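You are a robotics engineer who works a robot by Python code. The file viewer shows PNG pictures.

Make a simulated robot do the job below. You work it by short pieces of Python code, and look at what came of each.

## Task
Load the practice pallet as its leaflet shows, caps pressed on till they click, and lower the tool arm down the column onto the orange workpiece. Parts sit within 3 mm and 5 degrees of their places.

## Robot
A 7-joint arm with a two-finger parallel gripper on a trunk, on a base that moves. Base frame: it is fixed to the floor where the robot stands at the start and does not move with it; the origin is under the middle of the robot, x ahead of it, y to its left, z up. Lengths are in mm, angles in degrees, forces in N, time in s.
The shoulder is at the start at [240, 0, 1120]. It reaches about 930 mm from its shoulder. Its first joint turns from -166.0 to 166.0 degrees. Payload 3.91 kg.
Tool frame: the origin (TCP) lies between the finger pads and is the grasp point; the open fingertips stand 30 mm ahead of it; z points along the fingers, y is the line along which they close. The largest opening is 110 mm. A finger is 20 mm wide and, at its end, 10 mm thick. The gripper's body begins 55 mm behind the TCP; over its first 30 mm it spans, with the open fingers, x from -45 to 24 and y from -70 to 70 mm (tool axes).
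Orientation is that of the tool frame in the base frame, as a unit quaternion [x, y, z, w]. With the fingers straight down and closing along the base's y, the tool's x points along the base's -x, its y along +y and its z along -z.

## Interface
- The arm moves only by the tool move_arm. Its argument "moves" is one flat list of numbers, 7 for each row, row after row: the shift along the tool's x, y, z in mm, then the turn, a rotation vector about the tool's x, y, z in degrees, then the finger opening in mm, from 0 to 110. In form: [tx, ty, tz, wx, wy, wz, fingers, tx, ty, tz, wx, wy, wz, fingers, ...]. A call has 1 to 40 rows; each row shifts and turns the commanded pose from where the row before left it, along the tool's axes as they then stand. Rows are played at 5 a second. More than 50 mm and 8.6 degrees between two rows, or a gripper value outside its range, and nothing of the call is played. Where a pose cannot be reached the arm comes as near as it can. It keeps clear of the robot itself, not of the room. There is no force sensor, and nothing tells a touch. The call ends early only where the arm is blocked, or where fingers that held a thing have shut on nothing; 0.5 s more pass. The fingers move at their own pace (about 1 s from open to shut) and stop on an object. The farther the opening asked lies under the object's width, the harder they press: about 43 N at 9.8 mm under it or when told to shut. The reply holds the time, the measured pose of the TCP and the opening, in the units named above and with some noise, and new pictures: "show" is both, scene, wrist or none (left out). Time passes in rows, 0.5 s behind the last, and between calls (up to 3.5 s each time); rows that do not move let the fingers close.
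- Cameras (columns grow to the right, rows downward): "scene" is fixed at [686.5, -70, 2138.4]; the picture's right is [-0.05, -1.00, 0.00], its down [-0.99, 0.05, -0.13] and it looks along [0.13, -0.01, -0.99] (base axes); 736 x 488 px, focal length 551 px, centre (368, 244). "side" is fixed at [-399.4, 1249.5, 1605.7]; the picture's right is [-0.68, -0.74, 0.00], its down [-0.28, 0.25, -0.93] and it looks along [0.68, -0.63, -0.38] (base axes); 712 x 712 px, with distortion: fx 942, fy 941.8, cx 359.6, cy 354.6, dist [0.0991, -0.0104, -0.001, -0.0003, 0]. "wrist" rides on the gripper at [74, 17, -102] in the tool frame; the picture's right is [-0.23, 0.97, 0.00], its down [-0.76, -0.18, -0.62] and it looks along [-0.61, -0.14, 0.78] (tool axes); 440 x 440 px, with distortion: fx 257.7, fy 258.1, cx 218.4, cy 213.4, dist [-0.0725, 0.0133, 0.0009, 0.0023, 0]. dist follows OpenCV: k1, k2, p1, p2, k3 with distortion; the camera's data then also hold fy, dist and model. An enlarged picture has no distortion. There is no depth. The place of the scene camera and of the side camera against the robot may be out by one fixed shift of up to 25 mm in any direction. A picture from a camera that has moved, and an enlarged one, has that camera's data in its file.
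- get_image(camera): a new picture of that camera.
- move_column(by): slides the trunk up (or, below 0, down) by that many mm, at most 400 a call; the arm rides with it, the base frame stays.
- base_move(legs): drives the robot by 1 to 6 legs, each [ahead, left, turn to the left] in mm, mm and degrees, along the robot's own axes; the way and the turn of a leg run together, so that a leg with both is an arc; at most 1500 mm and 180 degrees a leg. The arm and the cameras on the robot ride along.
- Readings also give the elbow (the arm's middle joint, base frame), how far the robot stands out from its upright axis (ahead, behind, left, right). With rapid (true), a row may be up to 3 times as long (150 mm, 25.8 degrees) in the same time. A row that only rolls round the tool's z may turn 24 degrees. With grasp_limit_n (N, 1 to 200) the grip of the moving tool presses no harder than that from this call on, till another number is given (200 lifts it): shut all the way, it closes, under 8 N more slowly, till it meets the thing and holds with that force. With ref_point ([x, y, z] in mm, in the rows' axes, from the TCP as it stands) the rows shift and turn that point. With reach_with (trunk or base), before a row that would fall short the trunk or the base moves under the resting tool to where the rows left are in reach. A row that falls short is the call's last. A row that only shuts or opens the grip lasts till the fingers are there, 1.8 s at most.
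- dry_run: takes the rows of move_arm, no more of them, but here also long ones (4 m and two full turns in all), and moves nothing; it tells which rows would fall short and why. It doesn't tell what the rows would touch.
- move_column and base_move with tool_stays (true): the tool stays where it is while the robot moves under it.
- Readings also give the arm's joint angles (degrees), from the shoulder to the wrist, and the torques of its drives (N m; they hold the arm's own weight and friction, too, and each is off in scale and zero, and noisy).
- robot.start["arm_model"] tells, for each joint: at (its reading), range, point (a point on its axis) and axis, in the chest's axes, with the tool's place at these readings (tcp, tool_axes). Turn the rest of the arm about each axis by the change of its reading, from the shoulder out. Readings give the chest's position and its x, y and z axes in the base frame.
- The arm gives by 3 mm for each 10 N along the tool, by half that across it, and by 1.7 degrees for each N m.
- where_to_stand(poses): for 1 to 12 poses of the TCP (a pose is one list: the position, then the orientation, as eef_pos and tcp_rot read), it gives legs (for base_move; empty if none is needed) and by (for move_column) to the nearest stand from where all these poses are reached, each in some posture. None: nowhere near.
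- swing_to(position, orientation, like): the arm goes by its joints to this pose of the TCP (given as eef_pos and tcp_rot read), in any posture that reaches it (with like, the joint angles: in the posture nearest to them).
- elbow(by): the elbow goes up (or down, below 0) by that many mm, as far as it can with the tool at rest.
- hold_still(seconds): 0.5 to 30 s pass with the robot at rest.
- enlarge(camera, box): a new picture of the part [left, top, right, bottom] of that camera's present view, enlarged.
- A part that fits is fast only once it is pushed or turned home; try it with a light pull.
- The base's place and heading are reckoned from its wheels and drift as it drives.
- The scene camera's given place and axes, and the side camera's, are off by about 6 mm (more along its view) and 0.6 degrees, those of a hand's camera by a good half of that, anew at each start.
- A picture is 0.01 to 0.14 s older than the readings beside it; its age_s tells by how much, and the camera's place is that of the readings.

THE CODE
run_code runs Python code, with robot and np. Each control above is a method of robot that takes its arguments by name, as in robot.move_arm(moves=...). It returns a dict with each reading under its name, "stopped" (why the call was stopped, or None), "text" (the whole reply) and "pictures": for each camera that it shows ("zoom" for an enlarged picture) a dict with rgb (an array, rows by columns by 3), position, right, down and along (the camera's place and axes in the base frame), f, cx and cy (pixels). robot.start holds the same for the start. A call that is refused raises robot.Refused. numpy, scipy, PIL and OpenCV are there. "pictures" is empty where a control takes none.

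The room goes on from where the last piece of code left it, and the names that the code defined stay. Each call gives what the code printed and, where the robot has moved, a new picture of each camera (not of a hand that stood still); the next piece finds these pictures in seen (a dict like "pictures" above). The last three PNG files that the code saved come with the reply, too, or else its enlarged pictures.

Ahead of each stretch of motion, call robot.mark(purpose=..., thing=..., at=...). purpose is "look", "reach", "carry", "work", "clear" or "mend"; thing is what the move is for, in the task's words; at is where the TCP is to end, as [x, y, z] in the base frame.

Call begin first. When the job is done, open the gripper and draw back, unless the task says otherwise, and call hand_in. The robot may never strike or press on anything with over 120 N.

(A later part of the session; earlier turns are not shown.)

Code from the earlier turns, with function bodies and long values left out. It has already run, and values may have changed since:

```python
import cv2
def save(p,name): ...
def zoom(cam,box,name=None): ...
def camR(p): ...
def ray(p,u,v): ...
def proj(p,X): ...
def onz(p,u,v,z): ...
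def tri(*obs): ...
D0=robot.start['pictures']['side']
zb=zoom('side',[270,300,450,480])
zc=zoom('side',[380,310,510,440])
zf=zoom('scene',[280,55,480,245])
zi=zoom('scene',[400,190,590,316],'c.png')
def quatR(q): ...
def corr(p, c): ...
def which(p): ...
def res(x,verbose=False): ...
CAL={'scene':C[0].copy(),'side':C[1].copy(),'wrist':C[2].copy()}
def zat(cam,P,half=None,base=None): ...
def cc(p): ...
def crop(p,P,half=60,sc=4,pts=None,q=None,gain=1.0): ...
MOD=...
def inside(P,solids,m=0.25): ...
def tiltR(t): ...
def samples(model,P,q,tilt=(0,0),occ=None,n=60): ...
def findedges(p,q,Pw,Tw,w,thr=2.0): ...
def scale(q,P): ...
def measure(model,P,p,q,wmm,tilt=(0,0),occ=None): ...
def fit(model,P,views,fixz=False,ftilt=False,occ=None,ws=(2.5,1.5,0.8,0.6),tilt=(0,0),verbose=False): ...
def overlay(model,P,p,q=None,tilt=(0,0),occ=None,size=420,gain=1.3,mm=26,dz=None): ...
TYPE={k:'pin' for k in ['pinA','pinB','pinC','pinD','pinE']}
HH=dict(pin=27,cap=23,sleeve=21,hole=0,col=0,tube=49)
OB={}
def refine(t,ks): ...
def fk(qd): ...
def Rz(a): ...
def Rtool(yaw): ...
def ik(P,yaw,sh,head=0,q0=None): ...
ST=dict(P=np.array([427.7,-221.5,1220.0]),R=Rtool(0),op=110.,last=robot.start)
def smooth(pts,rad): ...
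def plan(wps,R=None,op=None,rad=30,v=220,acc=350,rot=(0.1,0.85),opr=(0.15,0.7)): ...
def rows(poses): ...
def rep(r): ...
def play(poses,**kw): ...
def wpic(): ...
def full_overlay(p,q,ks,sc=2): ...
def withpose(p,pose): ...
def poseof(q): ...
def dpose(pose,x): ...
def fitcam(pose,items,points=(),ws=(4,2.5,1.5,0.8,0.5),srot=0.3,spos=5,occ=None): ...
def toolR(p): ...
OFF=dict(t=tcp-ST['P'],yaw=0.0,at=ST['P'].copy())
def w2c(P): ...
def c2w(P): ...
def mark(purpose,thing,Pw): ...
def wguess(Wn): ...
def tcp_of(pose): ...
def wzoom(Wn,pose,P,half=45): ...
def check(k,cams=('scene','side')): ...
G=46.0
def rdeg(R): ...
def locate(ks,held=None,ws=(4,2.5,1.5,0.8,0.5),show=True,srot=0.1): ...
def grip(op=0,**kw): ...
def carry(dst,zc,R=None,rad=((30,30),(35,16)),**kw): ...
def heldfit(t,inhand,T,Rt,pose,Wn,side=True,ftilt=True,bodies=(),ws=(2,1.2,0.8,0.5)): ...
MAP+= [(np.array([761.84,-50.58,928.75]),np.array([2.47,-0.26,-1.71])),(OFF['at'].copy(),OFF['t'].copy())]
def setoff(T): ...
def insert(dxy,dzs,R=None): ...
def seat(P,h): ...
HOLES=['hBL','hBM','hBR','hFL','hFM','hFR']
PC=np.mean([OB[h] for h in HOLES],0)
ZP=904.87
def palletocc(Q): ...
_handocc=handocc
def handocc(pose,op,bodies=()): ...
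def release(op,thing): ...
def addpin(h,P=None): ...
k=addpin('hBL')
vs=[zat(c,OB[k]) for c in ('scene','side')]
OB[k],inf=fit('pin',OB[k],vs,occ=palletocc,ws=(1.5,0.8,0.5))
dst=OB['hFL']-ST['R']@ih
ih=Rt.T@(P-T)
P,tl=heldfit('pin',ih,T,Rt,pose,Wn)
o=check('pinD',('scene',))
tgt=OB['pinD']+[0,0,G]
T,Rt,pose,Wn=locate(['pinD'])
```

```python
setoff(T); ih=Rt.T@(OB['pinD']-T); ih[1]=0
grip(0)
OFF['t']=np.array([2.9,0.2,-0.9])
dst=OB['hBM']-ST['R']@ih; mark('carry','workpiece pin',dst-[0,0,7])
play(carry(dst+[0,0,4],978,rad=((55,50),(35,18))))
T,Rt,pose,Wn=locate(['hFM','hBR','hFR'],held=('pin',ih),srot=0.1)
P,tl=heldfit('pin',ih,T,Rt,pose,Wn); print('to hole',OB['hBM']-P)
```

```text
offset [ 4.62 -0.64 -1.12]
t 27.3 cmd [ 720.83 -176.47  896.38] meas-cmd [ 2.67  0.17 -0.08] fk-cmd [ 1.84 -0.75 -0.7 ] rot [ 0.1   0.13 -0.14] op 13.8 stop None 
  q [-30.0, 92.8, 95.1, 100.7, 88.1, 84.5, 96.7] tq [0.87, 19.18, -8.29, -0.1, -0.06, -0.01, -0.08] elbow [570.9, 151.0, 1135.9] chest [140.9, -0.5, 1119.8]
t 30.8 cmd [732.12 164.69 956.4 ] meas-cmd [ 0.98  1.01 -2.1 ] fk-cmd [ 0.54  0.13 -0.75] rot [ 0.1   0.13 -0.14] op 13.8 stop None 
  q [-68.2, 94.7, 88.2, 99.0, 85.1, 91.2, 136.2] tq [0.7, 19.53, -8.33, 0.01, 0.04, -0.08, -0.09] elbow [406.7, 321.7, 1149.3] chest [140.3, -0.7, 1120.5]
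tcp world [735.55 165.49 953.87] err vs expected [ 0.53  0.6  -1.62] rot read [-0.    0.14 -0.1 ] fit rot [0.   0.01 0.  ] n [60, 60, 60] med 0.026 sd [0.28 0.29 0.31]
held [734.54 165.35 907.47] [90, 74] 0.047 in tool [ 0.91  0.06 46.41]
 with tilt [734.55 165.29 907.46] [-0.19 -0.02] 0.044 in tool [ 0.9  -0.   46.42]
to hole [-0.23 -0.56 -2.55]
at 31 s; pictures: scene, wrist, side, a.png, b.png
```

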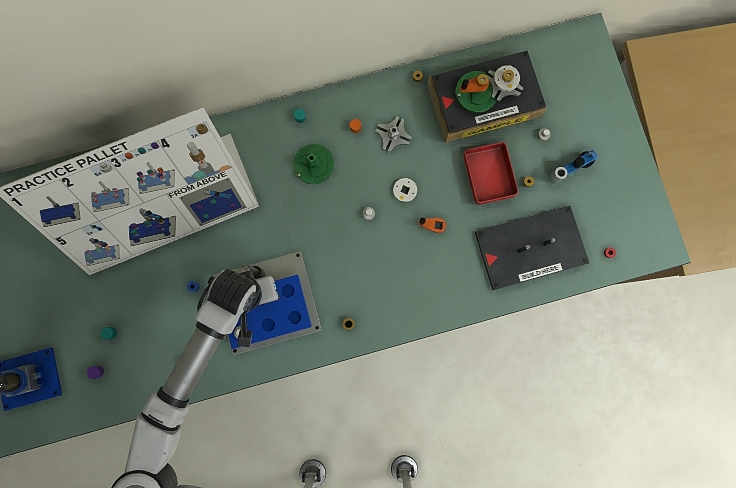

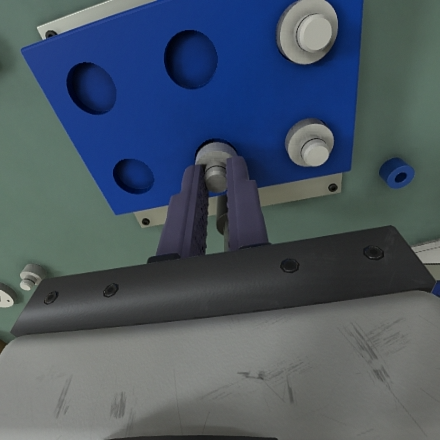

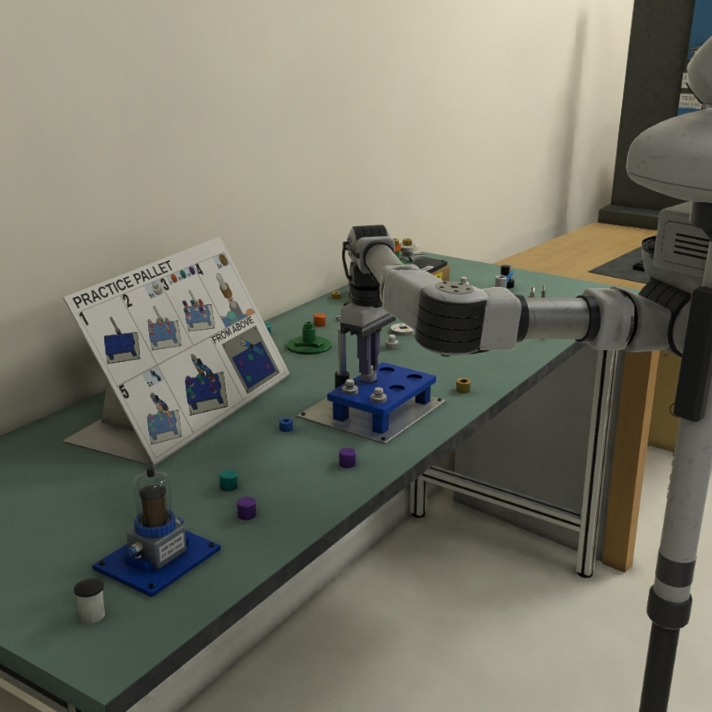

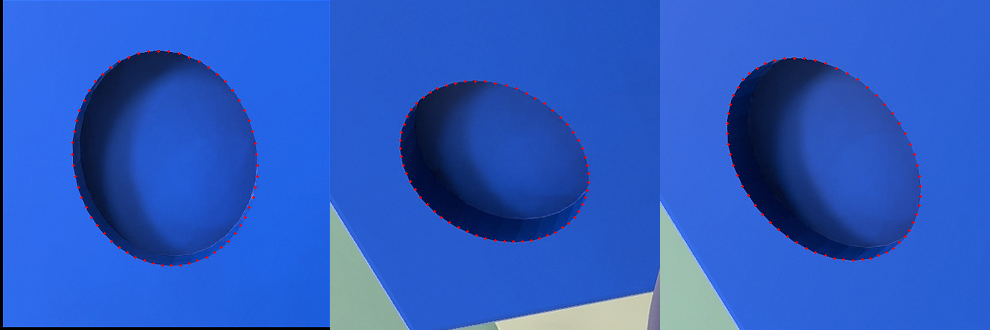

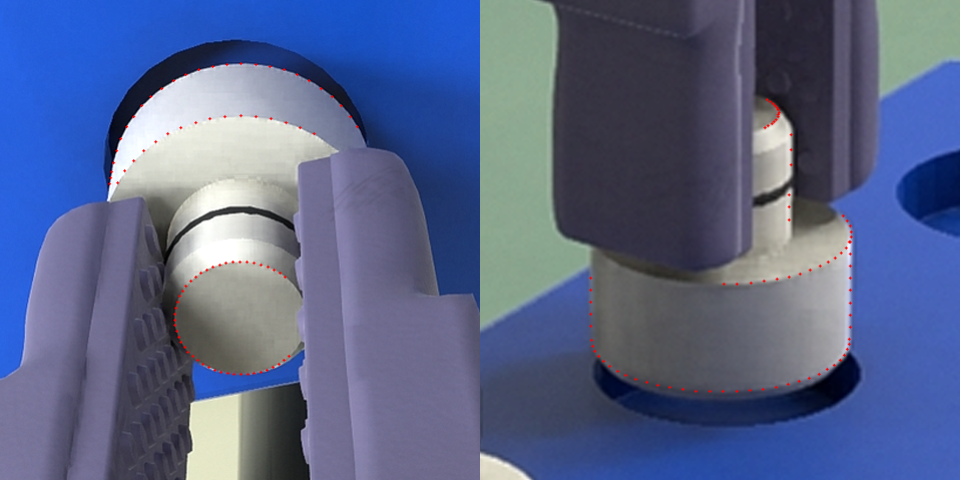

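```python
setoff(T); ih=Rt.T@(P-T)
seat(P,'hBM')
T,Rt,pose,Wn=locate(['hFM','hBR','hFR'],held=('pin',ih),show=False)
P,tl=heldfit('pin',ih,T,Rt,pose,Wn); print('to hole',OB['hBM']-P)
assert ZP-P[2]>5.0
addpin('hBM',np.r_[P[:2],ZP-7])
def unmoved(k,cam='scene'):
    o=check(k,(cam,)); assert np.linalg.norm(o[0][0]-OB[k])<0.6 and o[0][1]['med']<0.15 and o[0][1]['n'][0]>50
unmoved('pinC')
release(36,'workpiece pin')
OFF['t']=np.array([3.5,-0.8,-2.0])
tgt=OB['pinC']+[0,0,G]; mark('reach','workpiece pin',tgt)
ps=carry(tgt,975,rad=((16,30),(70,55))); print(robot.dry_run(moves=rows(ps))['text']); play(ps)
T,Rt,pose,Wn=locate(['pinC']); print('pin in tool',Rt.T@(OB['pinC']-T))
```

```text
offset [ 3.43  0.8  -2.52]
t 32.1 cmd [731.9  164.13 946.75] meas-cmd [ 0.6   1.37 -0.85] fk-cmd [-0.17  0.21  0.4 ] rot [ 0.1   0.13 -0.14] op 13.8 stop None 
  q [-68.3, 94.1, 88.9, 99.3, 85.7, 90.6, 136.1] tq [0.76, 19.14, -8.4, 0.11, 0.09, -0.13, -0.13] elbow [405.4, 321.4, 1145.8] chest [140.3, -0.7, 1120.5]
tcp world [734.9  164.92 945.59] err vs expected [-0.42 -0.01  1.36] rot read [ 0.12  0.25 -0.1 ] fit rot [-0. -0. -0.] n [60, 60, 60] med 0.024 sd [0.26 0.28 0.3 ]
held [733.9  164.81 899.11] [66, 47] 0.057 in tool [ 0.82 -0.01 46.49]
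 with tilt [734.01 164.62 899.08] [-0.42 -0.21] 0.045 in tool [ 0.75 -0.22 46.51]
to hole [0.31 0.1  5.83]
check pinC [([0.03, 0.04], [144], 0.041)]
t 32.9 cmd [731.9  164.13 946.75] meas-cmd [-0.4   1.07 -0.25] fk-cmd [ 0.41 -0.1   0.45] rot [ 0.1   0.13 -0.14] op 35.9 stop None 
  q [-68.2, 94.1, 88.9, 99.2, 85.7, 90.6, 136.1] tq [0.79, 19.57, -8.39, -0.2, 0.05, 0.02, -0.14] elbow [403.6, 322.7, 1147.3] chest [140.3, -0.7, 1120.5]
every row is in reach
t 36.1 cmd [918.73 -78.52 896.93] meas-cmd [-2.63  2.92  1.47] fk-cmd [-0.33  1.27  2.16] rot [ 0.11  0.01 -0.03] op 35.9 stop None 
  q [-18.4, 90.2, 93.7, 49.8, 87.5, 87.4, 135.7] tq [0.21, 25.43, -5.72, 0.24, 0.09, -0.09, -0.14] elbow [592.2, 78.7, 1121.1] chest [140.3, -0.8, 1120.5]
tcp world [922.35 -77.55 897.58] err vs expected [0.12 1.77 2.65] rot read [0.05 0.02 0.07] fit rot [ 0. -0.  0.] n [162] med 0.025 sd [0.41 0.28 0.58]
pin in tool [ 0.51 -1.74 48.65]
at 36 s; pictures: scene, wrist, side, b.png, a.png
```

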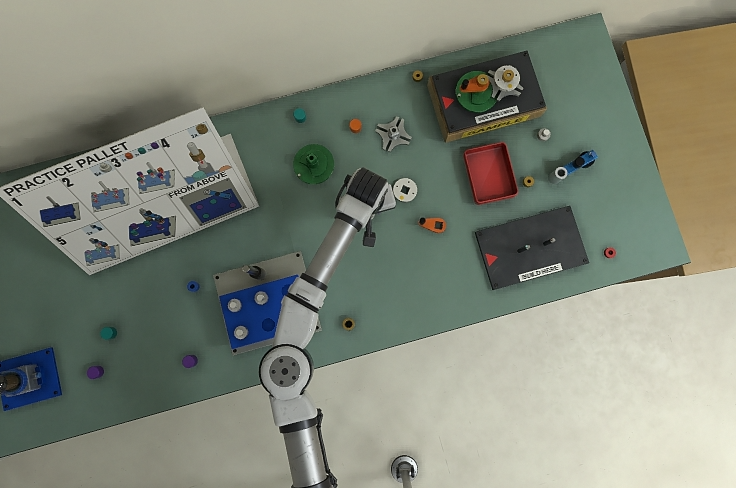

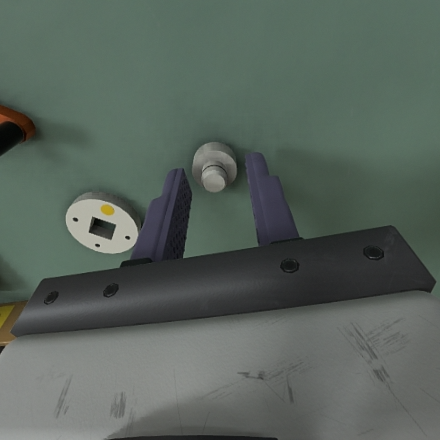

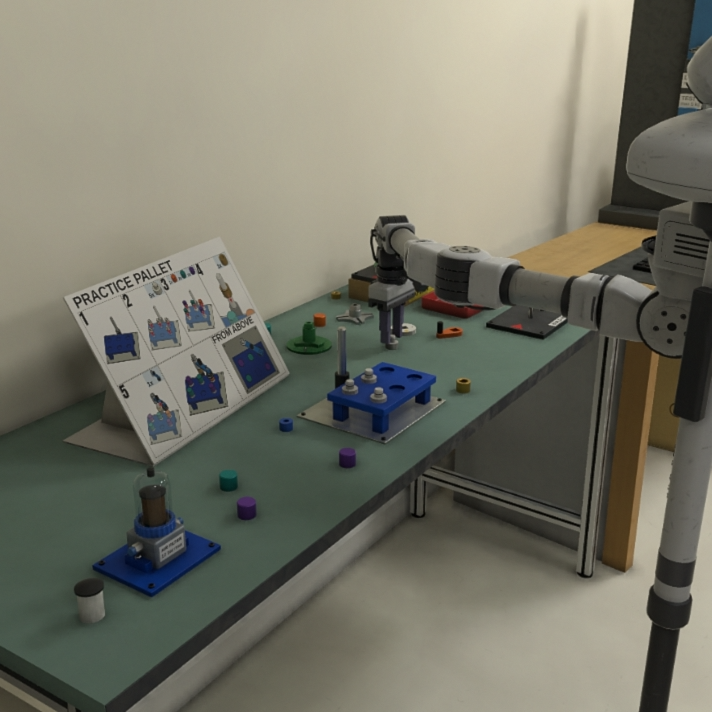

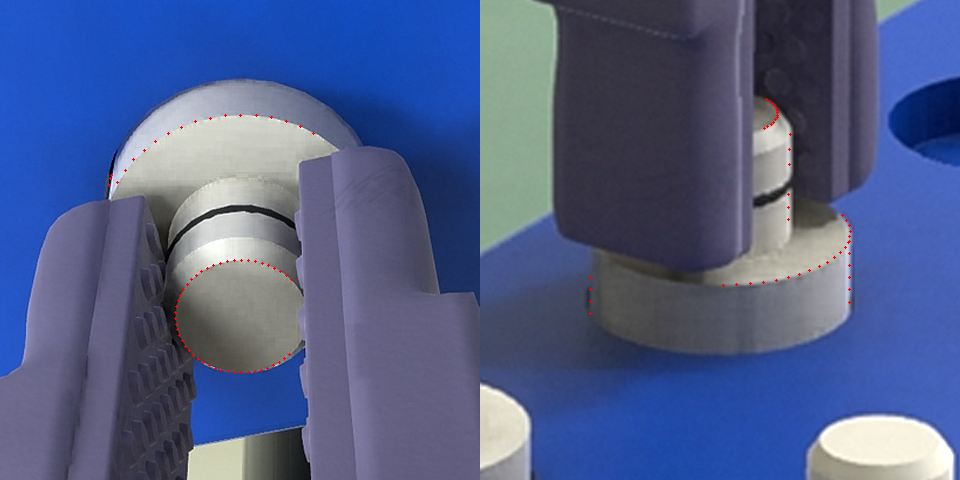

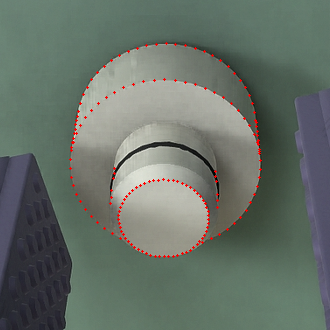

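```python
setoff(T)
def settle_grip(d,op=0,**kw):
    P1=ST['P']+Rz(-OFF['yaw'])@np.array(d,float)
    return play([(P1,ST['R'],ST['op']),(P1,ST['R'],op)],**kw)
def inhand(t,guess,ws=(3,2,1.2,0.8,0.5)):
    Wn=wpic(); g=wguess(Wn); T,Rt=tcp_of(g)
    P,_=heldfit(t,guess,T,Rt,g,Wn,side=False,ftilt=False,ws=ws); return Rt.T@(P-T)
settle_grip(OB['pinC']+[0,0,G+0.6]-T)
ih=inhand('pin',[0,0,46.5])
OFF['t']=np.array([3.2,0,-1.5])
dst=OB['hFR']-ST['R']@ih; mark('carry','workpiece pin',dst-[0,0,7])
play(carry(dst+[0,0,4.5],980,rad=((55,50),(35,18))))
T,Rt,pose,Wn=locate(['hFM','hBR','pBL'],held=('pin',ih),srot=0.1)
P,tl=heldfit('pin',ih,T,Rt,pose,Wn); print('to hole',OB['hFR']-P)
```

```text
offset [3.62 0.97 0.65]
t 37.5 cmd [918.61 -80.3  894.88] meas-cmd [-0.81  2.4   1.82] fk-cmd [-0.55  0.82  1.56] rot [ 0.11  0.01 -0.03] op 13.6 stop None 
  q [-18.2, 90.0, 93.8, 49.8, 87.6, 87.2, 135.6] tq [0.77, 26.04, -6.0, 0.23, 0.04, -0.01, -0.07] elbow [592.7, 80.0, 1117.8] chest [140.3, -0.7, 1120.5]
held [922.12 -79.23 849.35] [81] 0.022 in tool [ 0.07  0.04 46.18]
t 40.7 cmd [686.2   92.69 957.01] meas-cmd [ 1.    2.71 -0.61] fk-cmd [ 1.    1.12 -0.43] rot [ 0.11  0.01 -0.03] op 13.6 stop None 
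  q [-68.4, 95.2, 87.3, 112.5, 84.2, 90.6, 122.8] tq [1.03, 17.22, -8.15, -0.67, 0.02, -0.06, -0.11] elbow [403.3, 318.4, 1154.4] chest [140.3, -0.7, 1120.6]
tcp world [690.46  93.7  954.73] err vs expected [ 1.06  1.01 -0.78] rot read [ 0.02  0.11 -0.1 ] fit rot [ 0.01 -0.    0.01] n [60, 18, 55] med 0.024 sd [0.3  0.3  0.35]
held [690.12  93.76 908.9 ] [83, 62] 0.049 in tool [ 0.24  0.1  45.83]
 with tilt [690.13  93.66 908.91] [-0.29 -0.02] 0.043 in tool [ 0.25  0.   45.82]
to hole [-0.81 -0.95 -4.07]
at 41 s; pictures: scene, wrist, side, a.png, b.png
```

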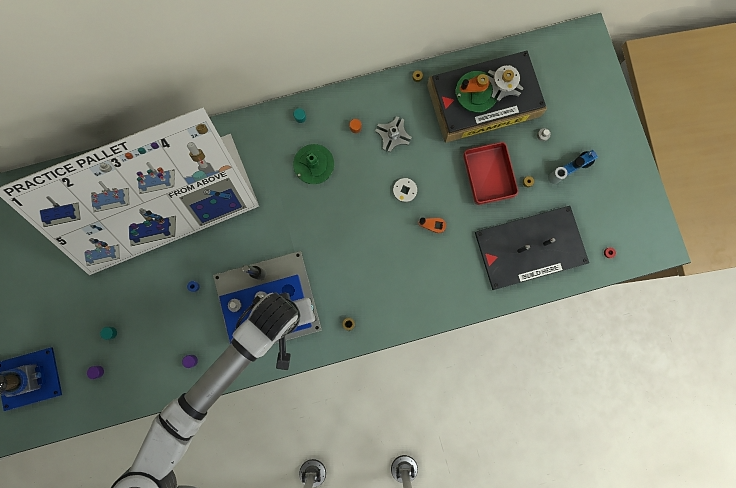

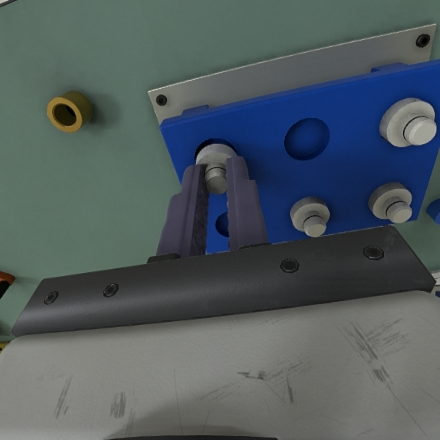

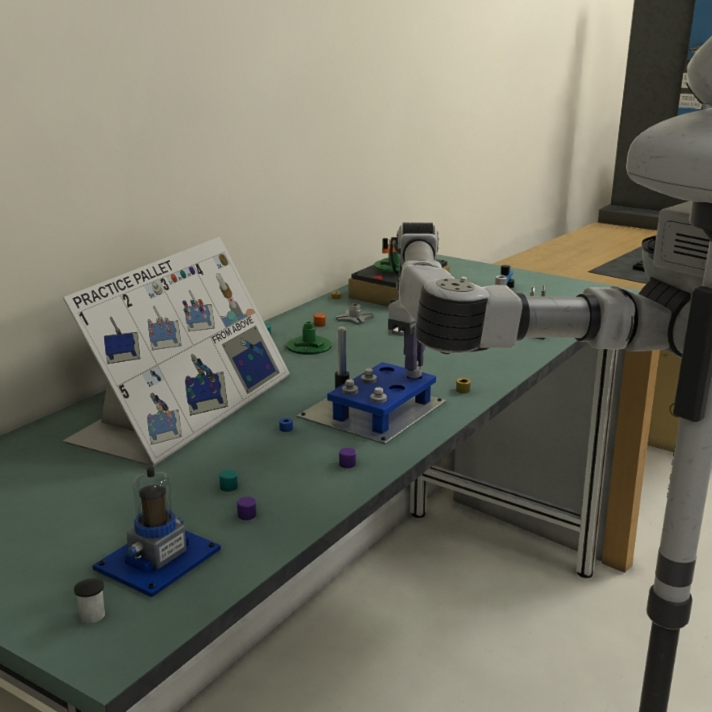

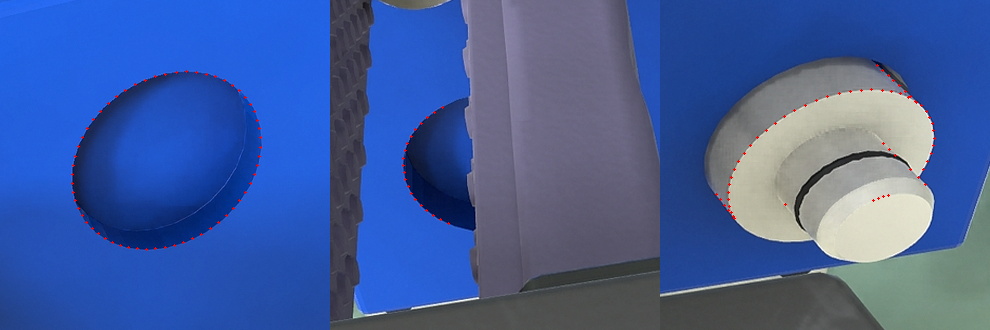

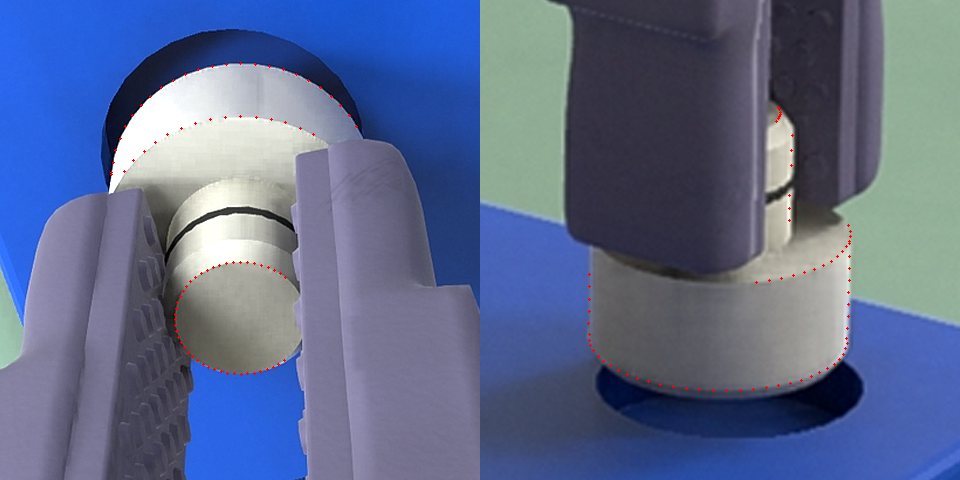

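```python
setoff(T); ih=Rt.T@(P-T)
seat(P,'hFR')
T,Rt,pose,Wn=locate(['hFM','hBR','pBL'],held=('pin',ih),show=False)
P,tl=heldfit('pin',ih,T,Rt,pose,Wn); print('to hole',OB['hFR']-P)
assert ZP-P[2]>5.0
addpin('hFR',np.r_[P[:2],ZP-7])
release(36,'workpiece pin')
mark('clear','workpiece pin',c2w(ST['P']+[20,-40,55]))
play(plan([ST['P']+[0,0,50],ST['P']+[20,-40,55]],rad=[(30,30)]))
mark('reach','last workpiece pin',OB['pinE']+[0,0,G])
def drive(legs,**kw):
    r0=ST['last']; r=robot.base_move(legs=legs,**kw); print(r['text']); ST['last']=r
    dh=r['robot x, y, heading'][2]-r0['robot x, y, heading'][2]
    ST['P']=np.array(r['eef_pos'],float)
    if not kw.get('tool_stays'): ST['R']=Rz(dh)@ST['R']
    rep(r); return r
r=drive([[262,-130,0]])
```

```text
offset [ 4.26  1.01 -2.28]
t 41.9 cmd [685.4   91.74 945.84] meas-cmd [ 1.4   2.06 -0.34] fk-cmd [0.85 0.29 0.1 ] rot [ 0.11  0.01 -0.03] op 13.6 stop None 
  q [-68.4, 94.5, 88.4, 113.0, 85.3, 89.7, 122.4] tq [1.21, 17.36, -7.58, -0.56, 0.06, -0.04, -0.14] elbow [405.1, 318.4, 1148.0] chest [140.3, -0.7, 1120.6]
tcp world [689.39  92.19 944.  ] err vs expected [-0.27 -0.56  0.44] rot read [ 0.07 -0.01  0.01] fit rot [ 0.    0.   -0.03] n [60, 13, 32] med 0.026 sd [0.31 0.31 0.43]
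held [688.95  92.31 898.43] [59, 37] 0.051 in tool [ 0.42  0.17 45.56]
 with tilt [689.19  92.17 898.52] [-0.31 -0.6 ] 0.05 in tool [ 0.21 -0.03 45.48]
to hole [0.13 0.54 6.32]
t 42.7 cmd [685.4   91.74 945.84] meas-cmd [-0.2   0.56 -1.64] fk-cmd [ 0.72  0.71 -0.51] rot [ 0.11  0.01 -0.03] op 35.4 stop None 
  q [-68.4, 94.5, 88.5, 113.0, 85.4, 89.7, 122.4] tq [0.28, 18.12, -8.15, 0.08, -0.04, 0.04, -0.09] elbow [405.1, 318.4, 1148.0] chest [140.2, -0.7, 1120.6]
t 44.3 cmd [ 705.4    51.74 1000.84] meas-cmd [ 1.    1.26 -0.44] fk-cmd [1.22 1.23 0.45] rot [ 0.11  0.01 -0.03] op 35.4 stop None 
  q [-61.7, 98.9, 83.6, 108.7, 79.6, 93.2, 119.2] tq [0.53, 17.06, -7.98, -0.75, 0.12, -0.08, -0.12] elbow [436.7, 297.5, 1177.6] chest [140.3, -0.7, 1120.6]
time: 46.6
eef_pos: [958.9, -71.3, 1000.7]
tcp_rot: [-0.113, 0.994, 0.001, 0.0]
opening: 35.4
joint angles: [-61.7, 98.9, 83.6, 108.8, 79.6, 93.2, 119.2]
joint torques: [0.83, 17.13, -8.14, -1.13, 0.01, -0.01, -0.09]
elbow: [691.8, 170.3, 1178.5]
trunk travel left (down, up): [-635.0, 48.0]
robot x, y, heading: [253.7, -129.0, -0.0]
stands out: [757.0, 340.0, 366.0, 340.0]
chest position: [393.7, -125.3, 1119.4]
chest axes: [[1.0, 0.0008, -0.0003], [-0.0008, 1.0, 0.0001], [0.0003, -0.0001, 1.0]]
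t 46.6 cmd [ 958.9  -71.3 1000.7] meas-cmd [0. 0. 0.] fk-cmd [ 0.59 -0.27 -0.89] rot [ 0.11  0.01 -0.03] op 35.4 stop None 
  q [-61.7, 98.9, 83.6, 108.8, 79.6, 93.2, 119.2] tq [0.83, 17.13, -8.14, -1.13, 0.01, -0.01, -0.09] elbow [691.8, 170.3, 1178.5] chest [393.7, -125.3, 1119.4]
at 47 s; pictures: scene, wrist, side, b.png
```

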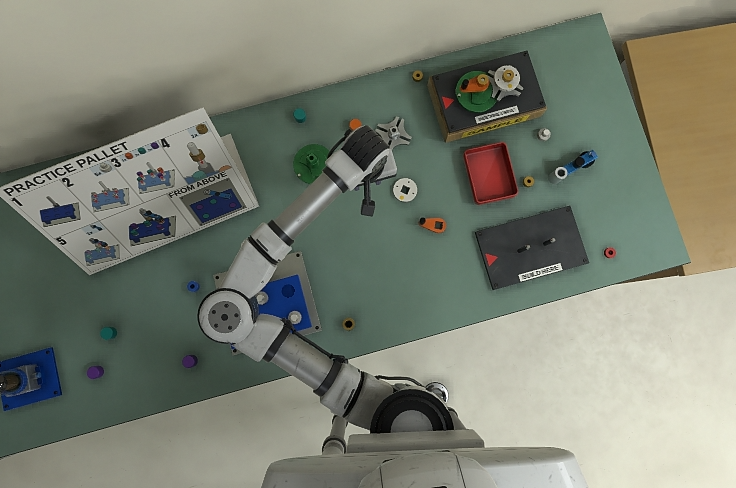

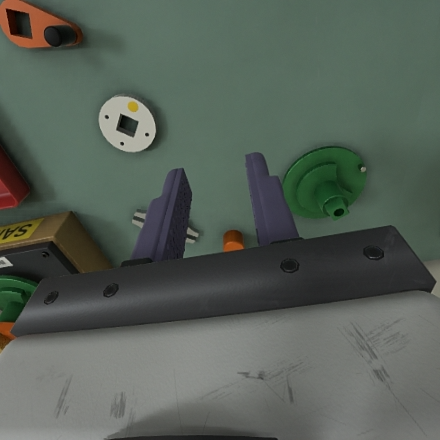

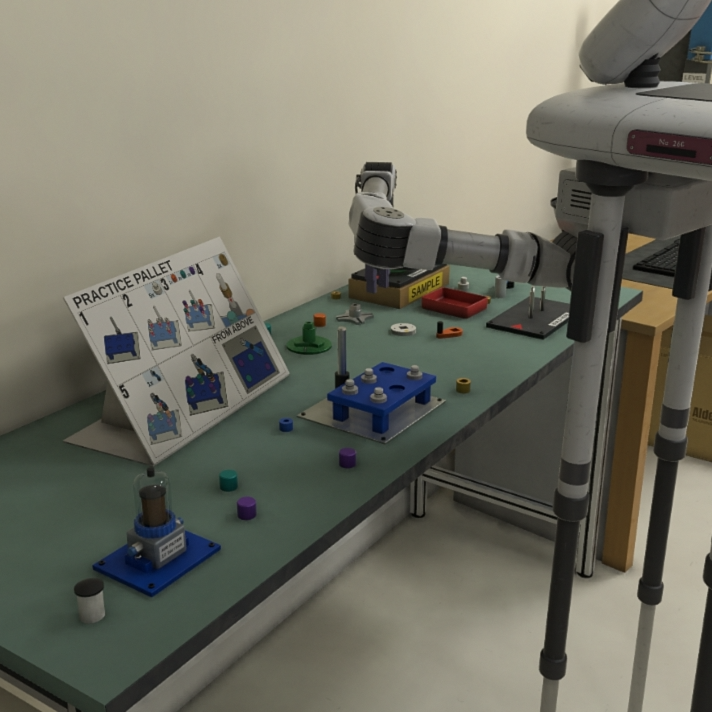

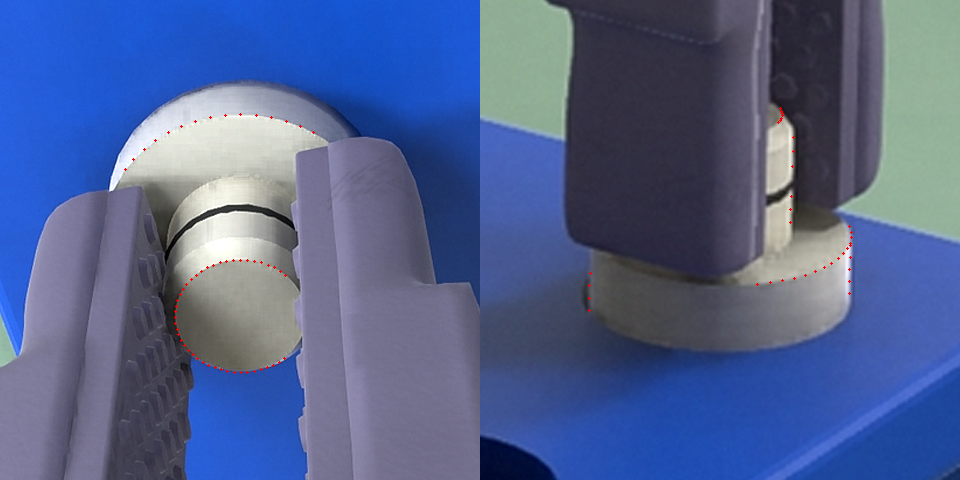

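```python
def dry(seq):
    ps=[(w2c(P),Rtool(y),40) for P,y in seq]; return robot.dry_run(moves=rows(ps))['text']
up=np.array([0,0,46.])
def via(k,y,h=46): return [(np.r_[OB[k][:2],990],y),(OB[k]+[0,0,h],y),(np.r_[OB[k][:2],990],y)]
print('E,BR',dry(via('pinE',13)+via('hBR',13,39)))
for k,y in (('orange',13),('teal2',30),('hBM',20),('hBL',30),('hFL',30),('hFR',20)): print(k,dry(via(k,y,40)))
for k,y in (('purple',55),('purple2',85),('teal1',80)): print(k,dry(via('hBL',40,60)[:1]+via(k,y,40)))
MOD['disc']=dict(c=[(0,25.0)],s=[],solid=[]); HH['disc']=0
LM={'ydot':tri((corr(zf,CAL['scene']),423.5,366.5),(corr(zc,CAL['side']),145,112.5))[0],
 'crank':tri((corr(zi,CAL['scene']),88.5,117),(corr(zc,CAL['side']),330,66))[0],
 'gtop':tri((corr(zf,CAL['scene']),192,264.5),(corr(zb,CAL['side']),153,89.5))[0],
 'gpin':tri((corr(zf,CAL['scene']),160.5,308),(corr(zb,CAL['side']),138,189))[0]}
Wn=wpic(); g=wguess(Wn); zz={k:wzoom(Wn,g,P_,37) for k,P_ in LM.items()}
for k in LM: print(k,LM[k],proj(withpose(zz[k],g),LM[k]))
save(np.vstack([np.hstack([zz[k]['rgb'] for k in r_]) for r_ in (('ydot','crank'),('gtop','gpin'))]),'a.png')
```

```text
E,BR every row is in reach
orange every row is in reach
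teal2 every row is in reach
hBM every row is in reach
hBL every row is in reach
hFL would fall short: row 1, 2, 3 (row 1: the arm would meet the robot's body; short by 56.0 mm and 2.0 degrees; another posture of the arm reaches the last pose; with reach_with the robot looks for a place from which the rows are in reach)
hFR every row is in reach
purple would fall short: row 2, 3, 4 (row 2: the arm would meet the robot's body; short by 164.0 mm and 15.0 degrees; another posture of the arm reaches the last pose; with reach_with the robot looks for a place from which the rows are in reach)
purple2 every row is in reach
teal1 every row is in reach
ydot [ 955.8  -157.98  858.89] [[226.72 225.37]]
crank [ 895.73 -201.75  884.16] [[226.59 223.56]]
gtop [1047.75   45.35  903.23] [[214.43 218.45]]
gpin [1020.56   79.39  862.71] [[216.37 222.88]]
at 47 s; pictures: scene, wrist, side, a.png
```

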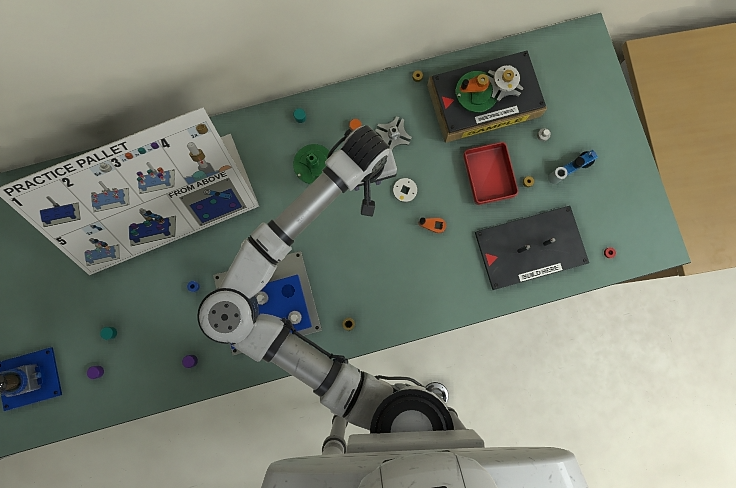

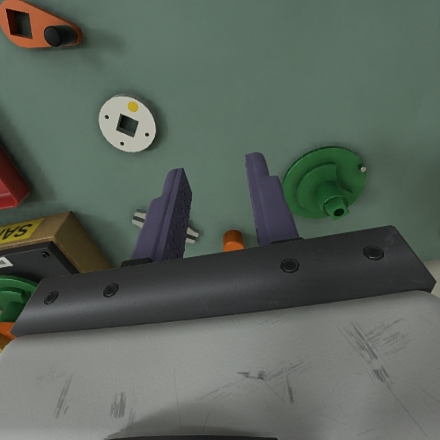

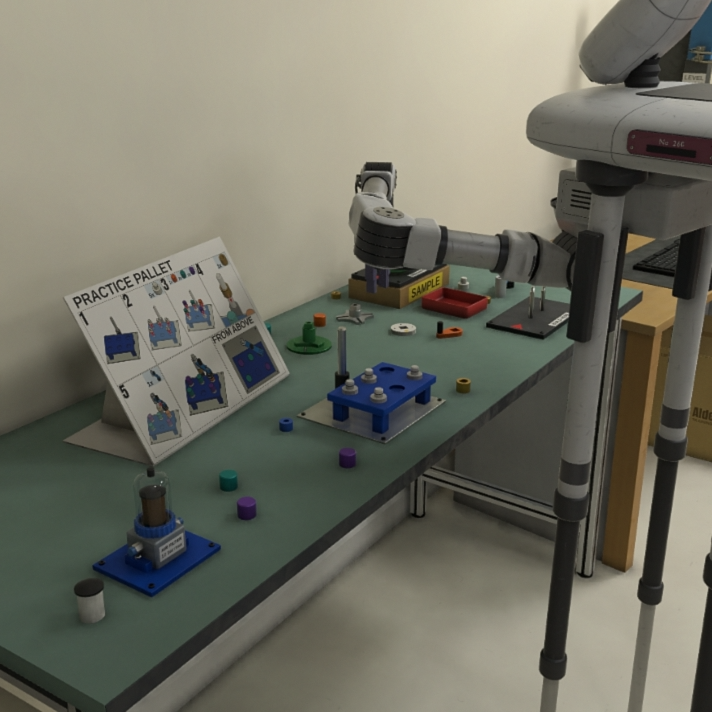

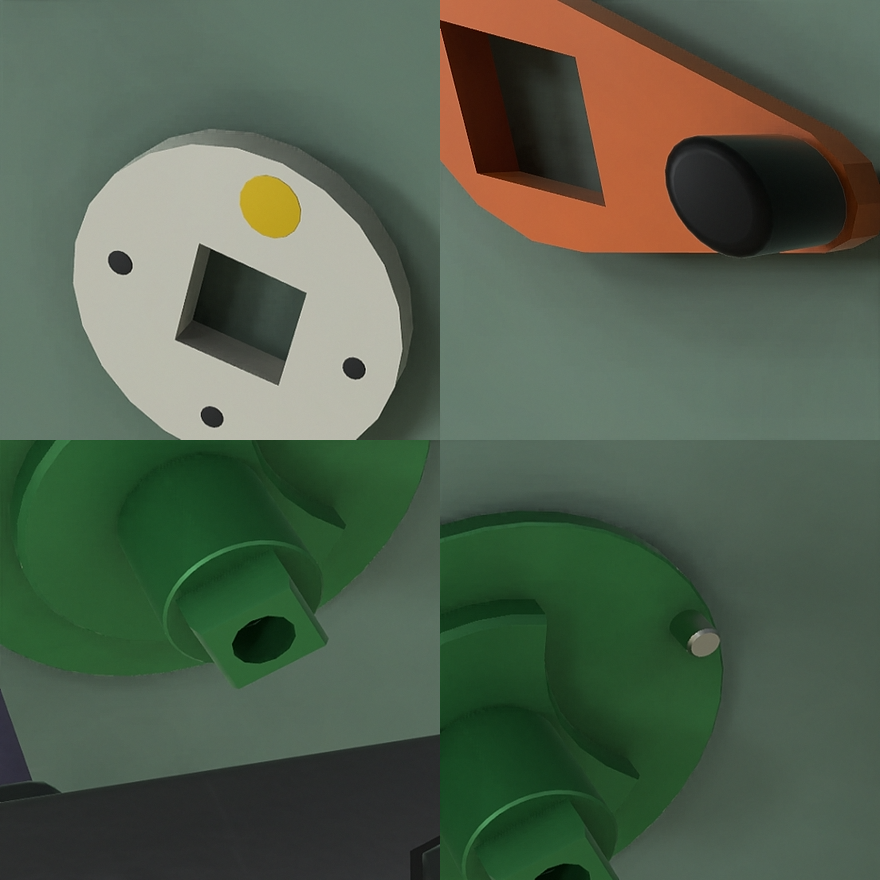

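```python
obs={'ydot':(270.5,206.5),'crank':(719-440,196),'gtop':(264,639.5-440),'gpin':(704-440,643-440)}
pose,inf=fitcam(g,[],points=[(LM[k],zz[k],np.array(obs[k])) for k in LM],ws=(60,10,3),srot=0.3,spos=20)
T,Rt=tcp_of(pose); print(inf,T,T-ST['P'],rdeg(Rt@ST['R'].T))
for k in LM: print(k,proj(withpose(zz[k],pose),LM[k])-obs[k])
MAP.clear(); setoff(T); print('shoulder',c2w([493.7,-125.3,1119.4]))
unmoved('pinE')
p=zoom('scene',[420,40,620,190]);p['cam']='scene'; p2=zoom('side',[340,200,540,400]);p2['cam']='side'
def drawhand(p,T,Rt,op):
    im=p['rgb'].copy(); q=cc(p)
    def box(x0,x1,y0,y1,z,col):
        uv=proj(q,T+np.array([[x0,y0,z],[x1,y0,z],[x1,y1,z],[x0,y1,z]])@Rt.T); cv2.polylines(im,[uv.round().astype(np.int32)],True,col,1)
    for s_ in (1,-1): box(-10,10,s_*op/2,s_*(op/2+10),30,(255,0,0)); box(-10,10,s_*op/2,s_*(op/2+15),-10,(255,0,255))
    box(-45,24,-70,70,-55,(255,255,0)); return im
save(drawhand(p,OB['pinE']+up,Rtool(13),36),'a.png'); save(drawhand(p2,OB['pinE']+up,Rtool(13),36),'b.png')
print('sample nut',tri((corr(zf,CAL['scene']),699,50),(corr(D0,CAL['side']),408.5,239)))
```

```text
{'x': array([-0.08,  0.23, -0.18,  4.23, -7.24,  1.53]), 'n': [], 'med': np.float64(0.15865551539418468), 'sd': array([0.17, 0.24, 0.07, 1.03, 1.01, 0.53])} [966.96 -77.93 999.63] [ 8.06 -6.63 -1.07] [ 0.01  0.26 -0.17]
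ydot [[ 1.39 -2.14]]
crank [[-1.49  1.28]]
gtop [[ 0.73 -0.27]]
gpin [[-0.76  0.68]]
offset [ 8.06 -6.63 -1.07]
shoulder [ 501.76 -131.93 1118.33]
check pinE [([-0.11, -0.01], [158], 0.052)]
sample nut (array([1192.33, -399.79,  976.61]), [1.68, 1.68])
at 47 s; pictures: a.png, b.png
```

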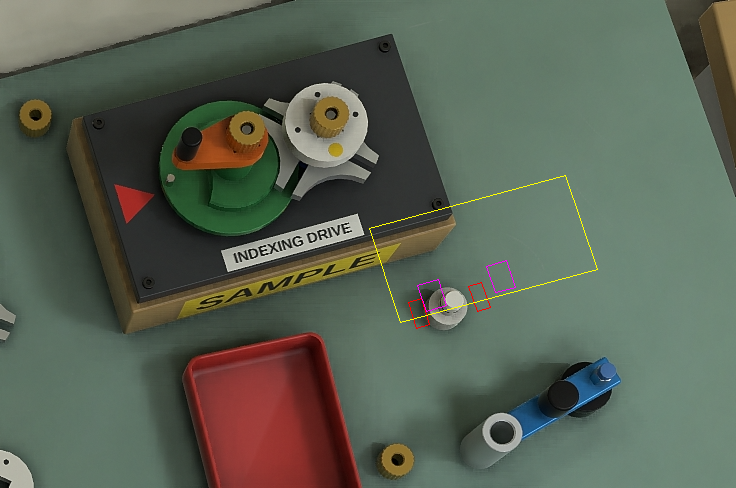

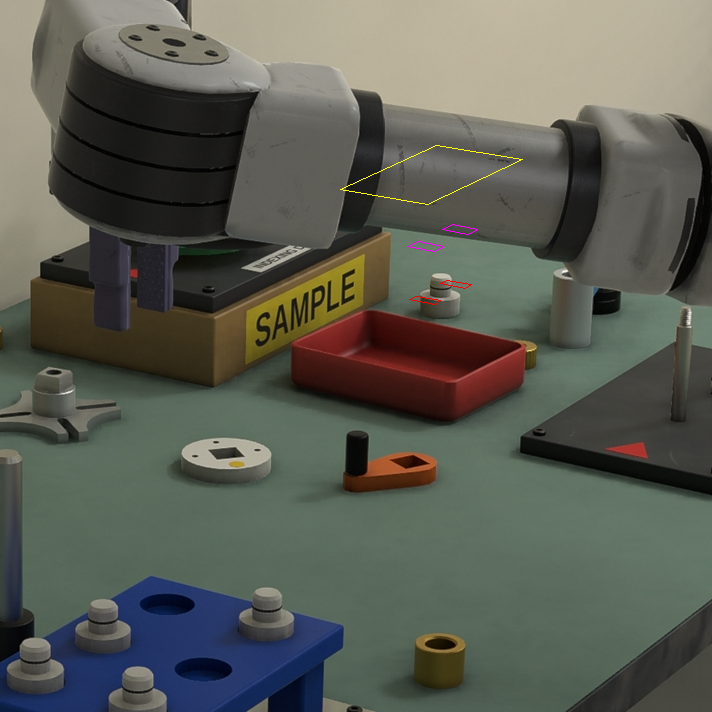

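```python
OFF['yaw']=-0.1
tgt=OB['pinE']+[0,0,G+1]; mark('reach','last workpiece pin',tgt); d=w2c(tgt)
ps=plan([np.r_[d[:2],985],d],rad=[(90,60)]); t=robot.dry_run(moves=rows(ps))['text']; print(t); assert t.startswith('every'); play(ps)
T,Rt,pose,Wn=locate(['pinE']); print('pin in tool',Rt.T@(OB['pinE']-T))
```

```text
every row is in reach
t 50.2 cmd [1086.04 -496.54  896.72] meas-cmd [ 0.46 -1.76 -2.12] fk-cmd [ 0.72  0.58 -1.39] rot [ 0.11  0.01 -0.03] op 35.4 stop None 
  q [11.8, 90.4, 95.6, 40.7, 85.5, 86.7, 114.6] tq [0.27, 26.43, -4.83, -0.04, 0.09, -0.11, -0.13] elbow [840.0, -237.7, 1120.0] chest [393.8, -125.4, 1119.5]
tcp world [1093.75 -504.09  894.57] err vs expected [ 0.39 -0.69 -1.08] rot read [ 0.   -0.07  0.12] fit rot [ 0.  0. -0.] n [165] med 0.03 sd [0.4  0.28 0.57]
pin in tool [ 0.28  0.77 45.92]
at 50 s; pictures: scene, wrist, side, a.png
```

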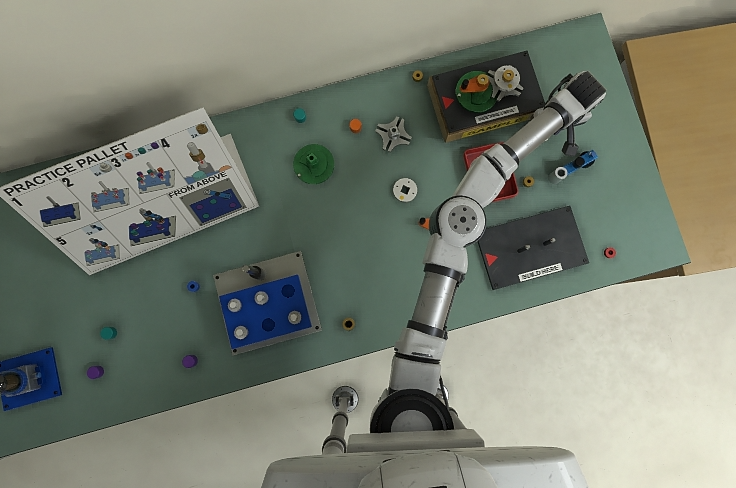

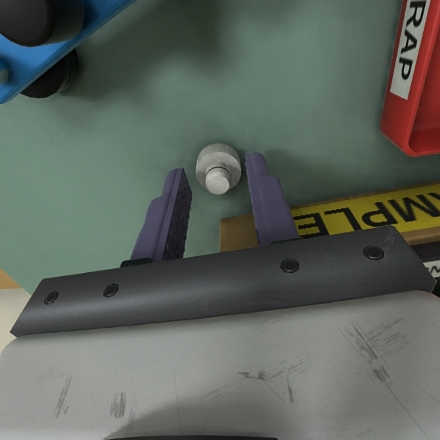

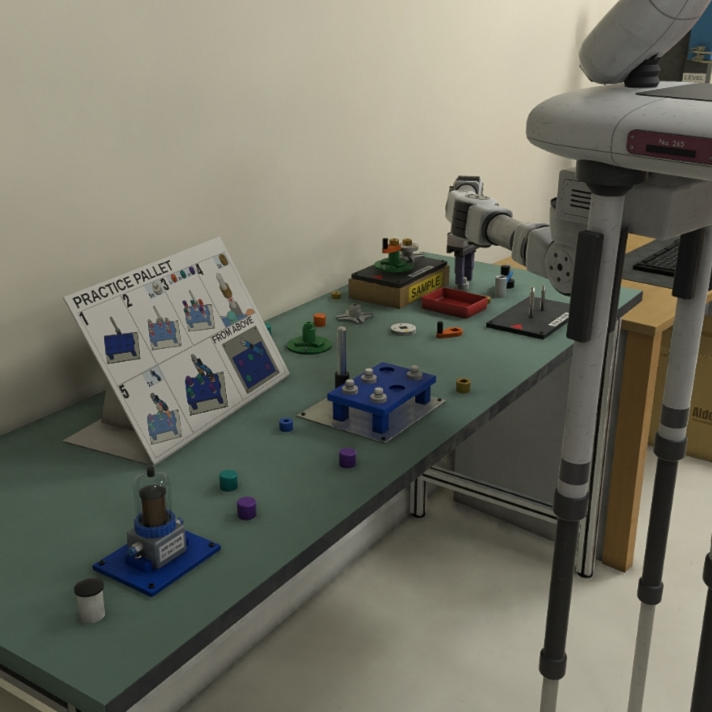

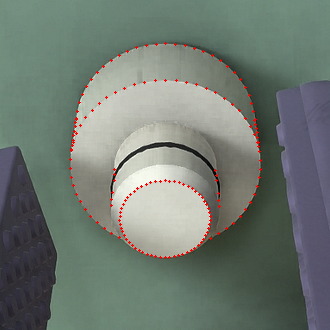

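```python
setoff(T); ih=Rt.T@(OB['pinE']-T); ih[1]=0
armW=zoom('wrist',[0,0,150,150],'c.png'); armQ=withpose(armW,pose)
def remeasure(k,cams=('scene','side'),ws=(1.5,0.8,0.5),occ=palletocc):
    vs=[zat(c,OB[k]) for c in cams]; OB[k],inf=fit(TYPE[k],OB[k],vs,occ=occ,ws=ws,fixz=len(cams)==1)
    print(k,OB[k],OB[k]-OB['h'+k[1:]] if 'h'+k[1:] in OB else '',inf['n'],inf['med'])
for k in ['pBL','pBM','pFL','pFR']: remeasure(k)
grip(0)
OFF['t']=np.array([8.3,-6.6,-1.3]); OFF['yaw']=0
dst=OB['hBR']-ST['R']@ih; mark('carry','last workpiece pin',dst-[0,0,7])
def safe(ps,**kw):
    t=robot.dry_run(moves=rows(ps))['text']
    if not t.startswith('every'): print(t); raise RuntimeError('reach')
    return play(ps,**kw)
safe(carry(dst+[0,0,5.5],982,rad=((45,45),(35,18))))
T,Rt,pose,Wn=locate(['hFM','pFR','pBM','pBL'],held=('pin',ih),srot=0.2)
P,tl=heldfit('pin',ih,T,Rt,pose,Wn); print('to hole',OB['hBR']-P)
```

```text
offset [ 7.71 -7.55 -2.15]
pBL [721.41 223.35 897.99] [ 0.59  0.14 -6.91] [119, 130] 0.038
pBM [734.72 164.77 897.97] [ 0.39  0.04 -6.94] [118, 129] 0.035
pFL [661.84 210.22 897.9 ] [-0.45  0.52 -6.93] [118, 129] 0.038
pFR [689.15  92.22 897.89] [-0.17 -0.49 -6.94] [105, 129] 0.039
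t 52.0 cmd [1086.04 -496.54  896.72] meas-cmd [ 0.46 -1.56 -2.22] fk-cmd [ 0.32  0.16 -1.45] rot [0.  0.  0.1] op 13.7 stop None 
  q [11.8, 90.4, 95.6, 40.8, 85.5, 86.7, 114.6] tq [0.89, 26.59, -5.32, -0.53, 0.04, -0.07, -0.13] elbow [839.4, -232.7, 1119.1] chest [393.9, -125.4, 1119.5]
t 57.1 cmd [739.81 112.9  957.61] meas-cmd [ 1.29 -2.7   2.19] fk-cmd [ 0.55 -0.92  0.75] rot [-0.01  0.11  0.1 ] op 13.7 stop None 
  q [-110.8, 90.2, 82.2, 134.3, 84.5, 95.5, 143.2] tq [0.18, 14.55, -6.56, 0.09, 0.07, -0.03, -0.13] elbow [397.8, 223.7, 1122.9] chest [393.9, -125.4, 1119.8]
tcp world [747.5  106.14 957.9 ] err vs expected [-0.61 -0.16  1.59] rot read [ 0.02 -0.05  0.06] fit rot [ 0.06  0.01 -0.29] n [60, 128, 135, 129] med 0.03 sd [0.37 0.35 0.27]
held [747.19 106.14 912.03] [86, 63] 0.048 in tool [ 0.34  0.02 45.87]
 with tilt [747.17 106.01 912.03] [-0.35  0.05] 0.032 in tool [ 0.39 -0.11 45.87]
to hole [ 0.67  0.22 -7.14]
at 57 s; pictures: scene, wrist, side, c.png, a.png, b.png
```

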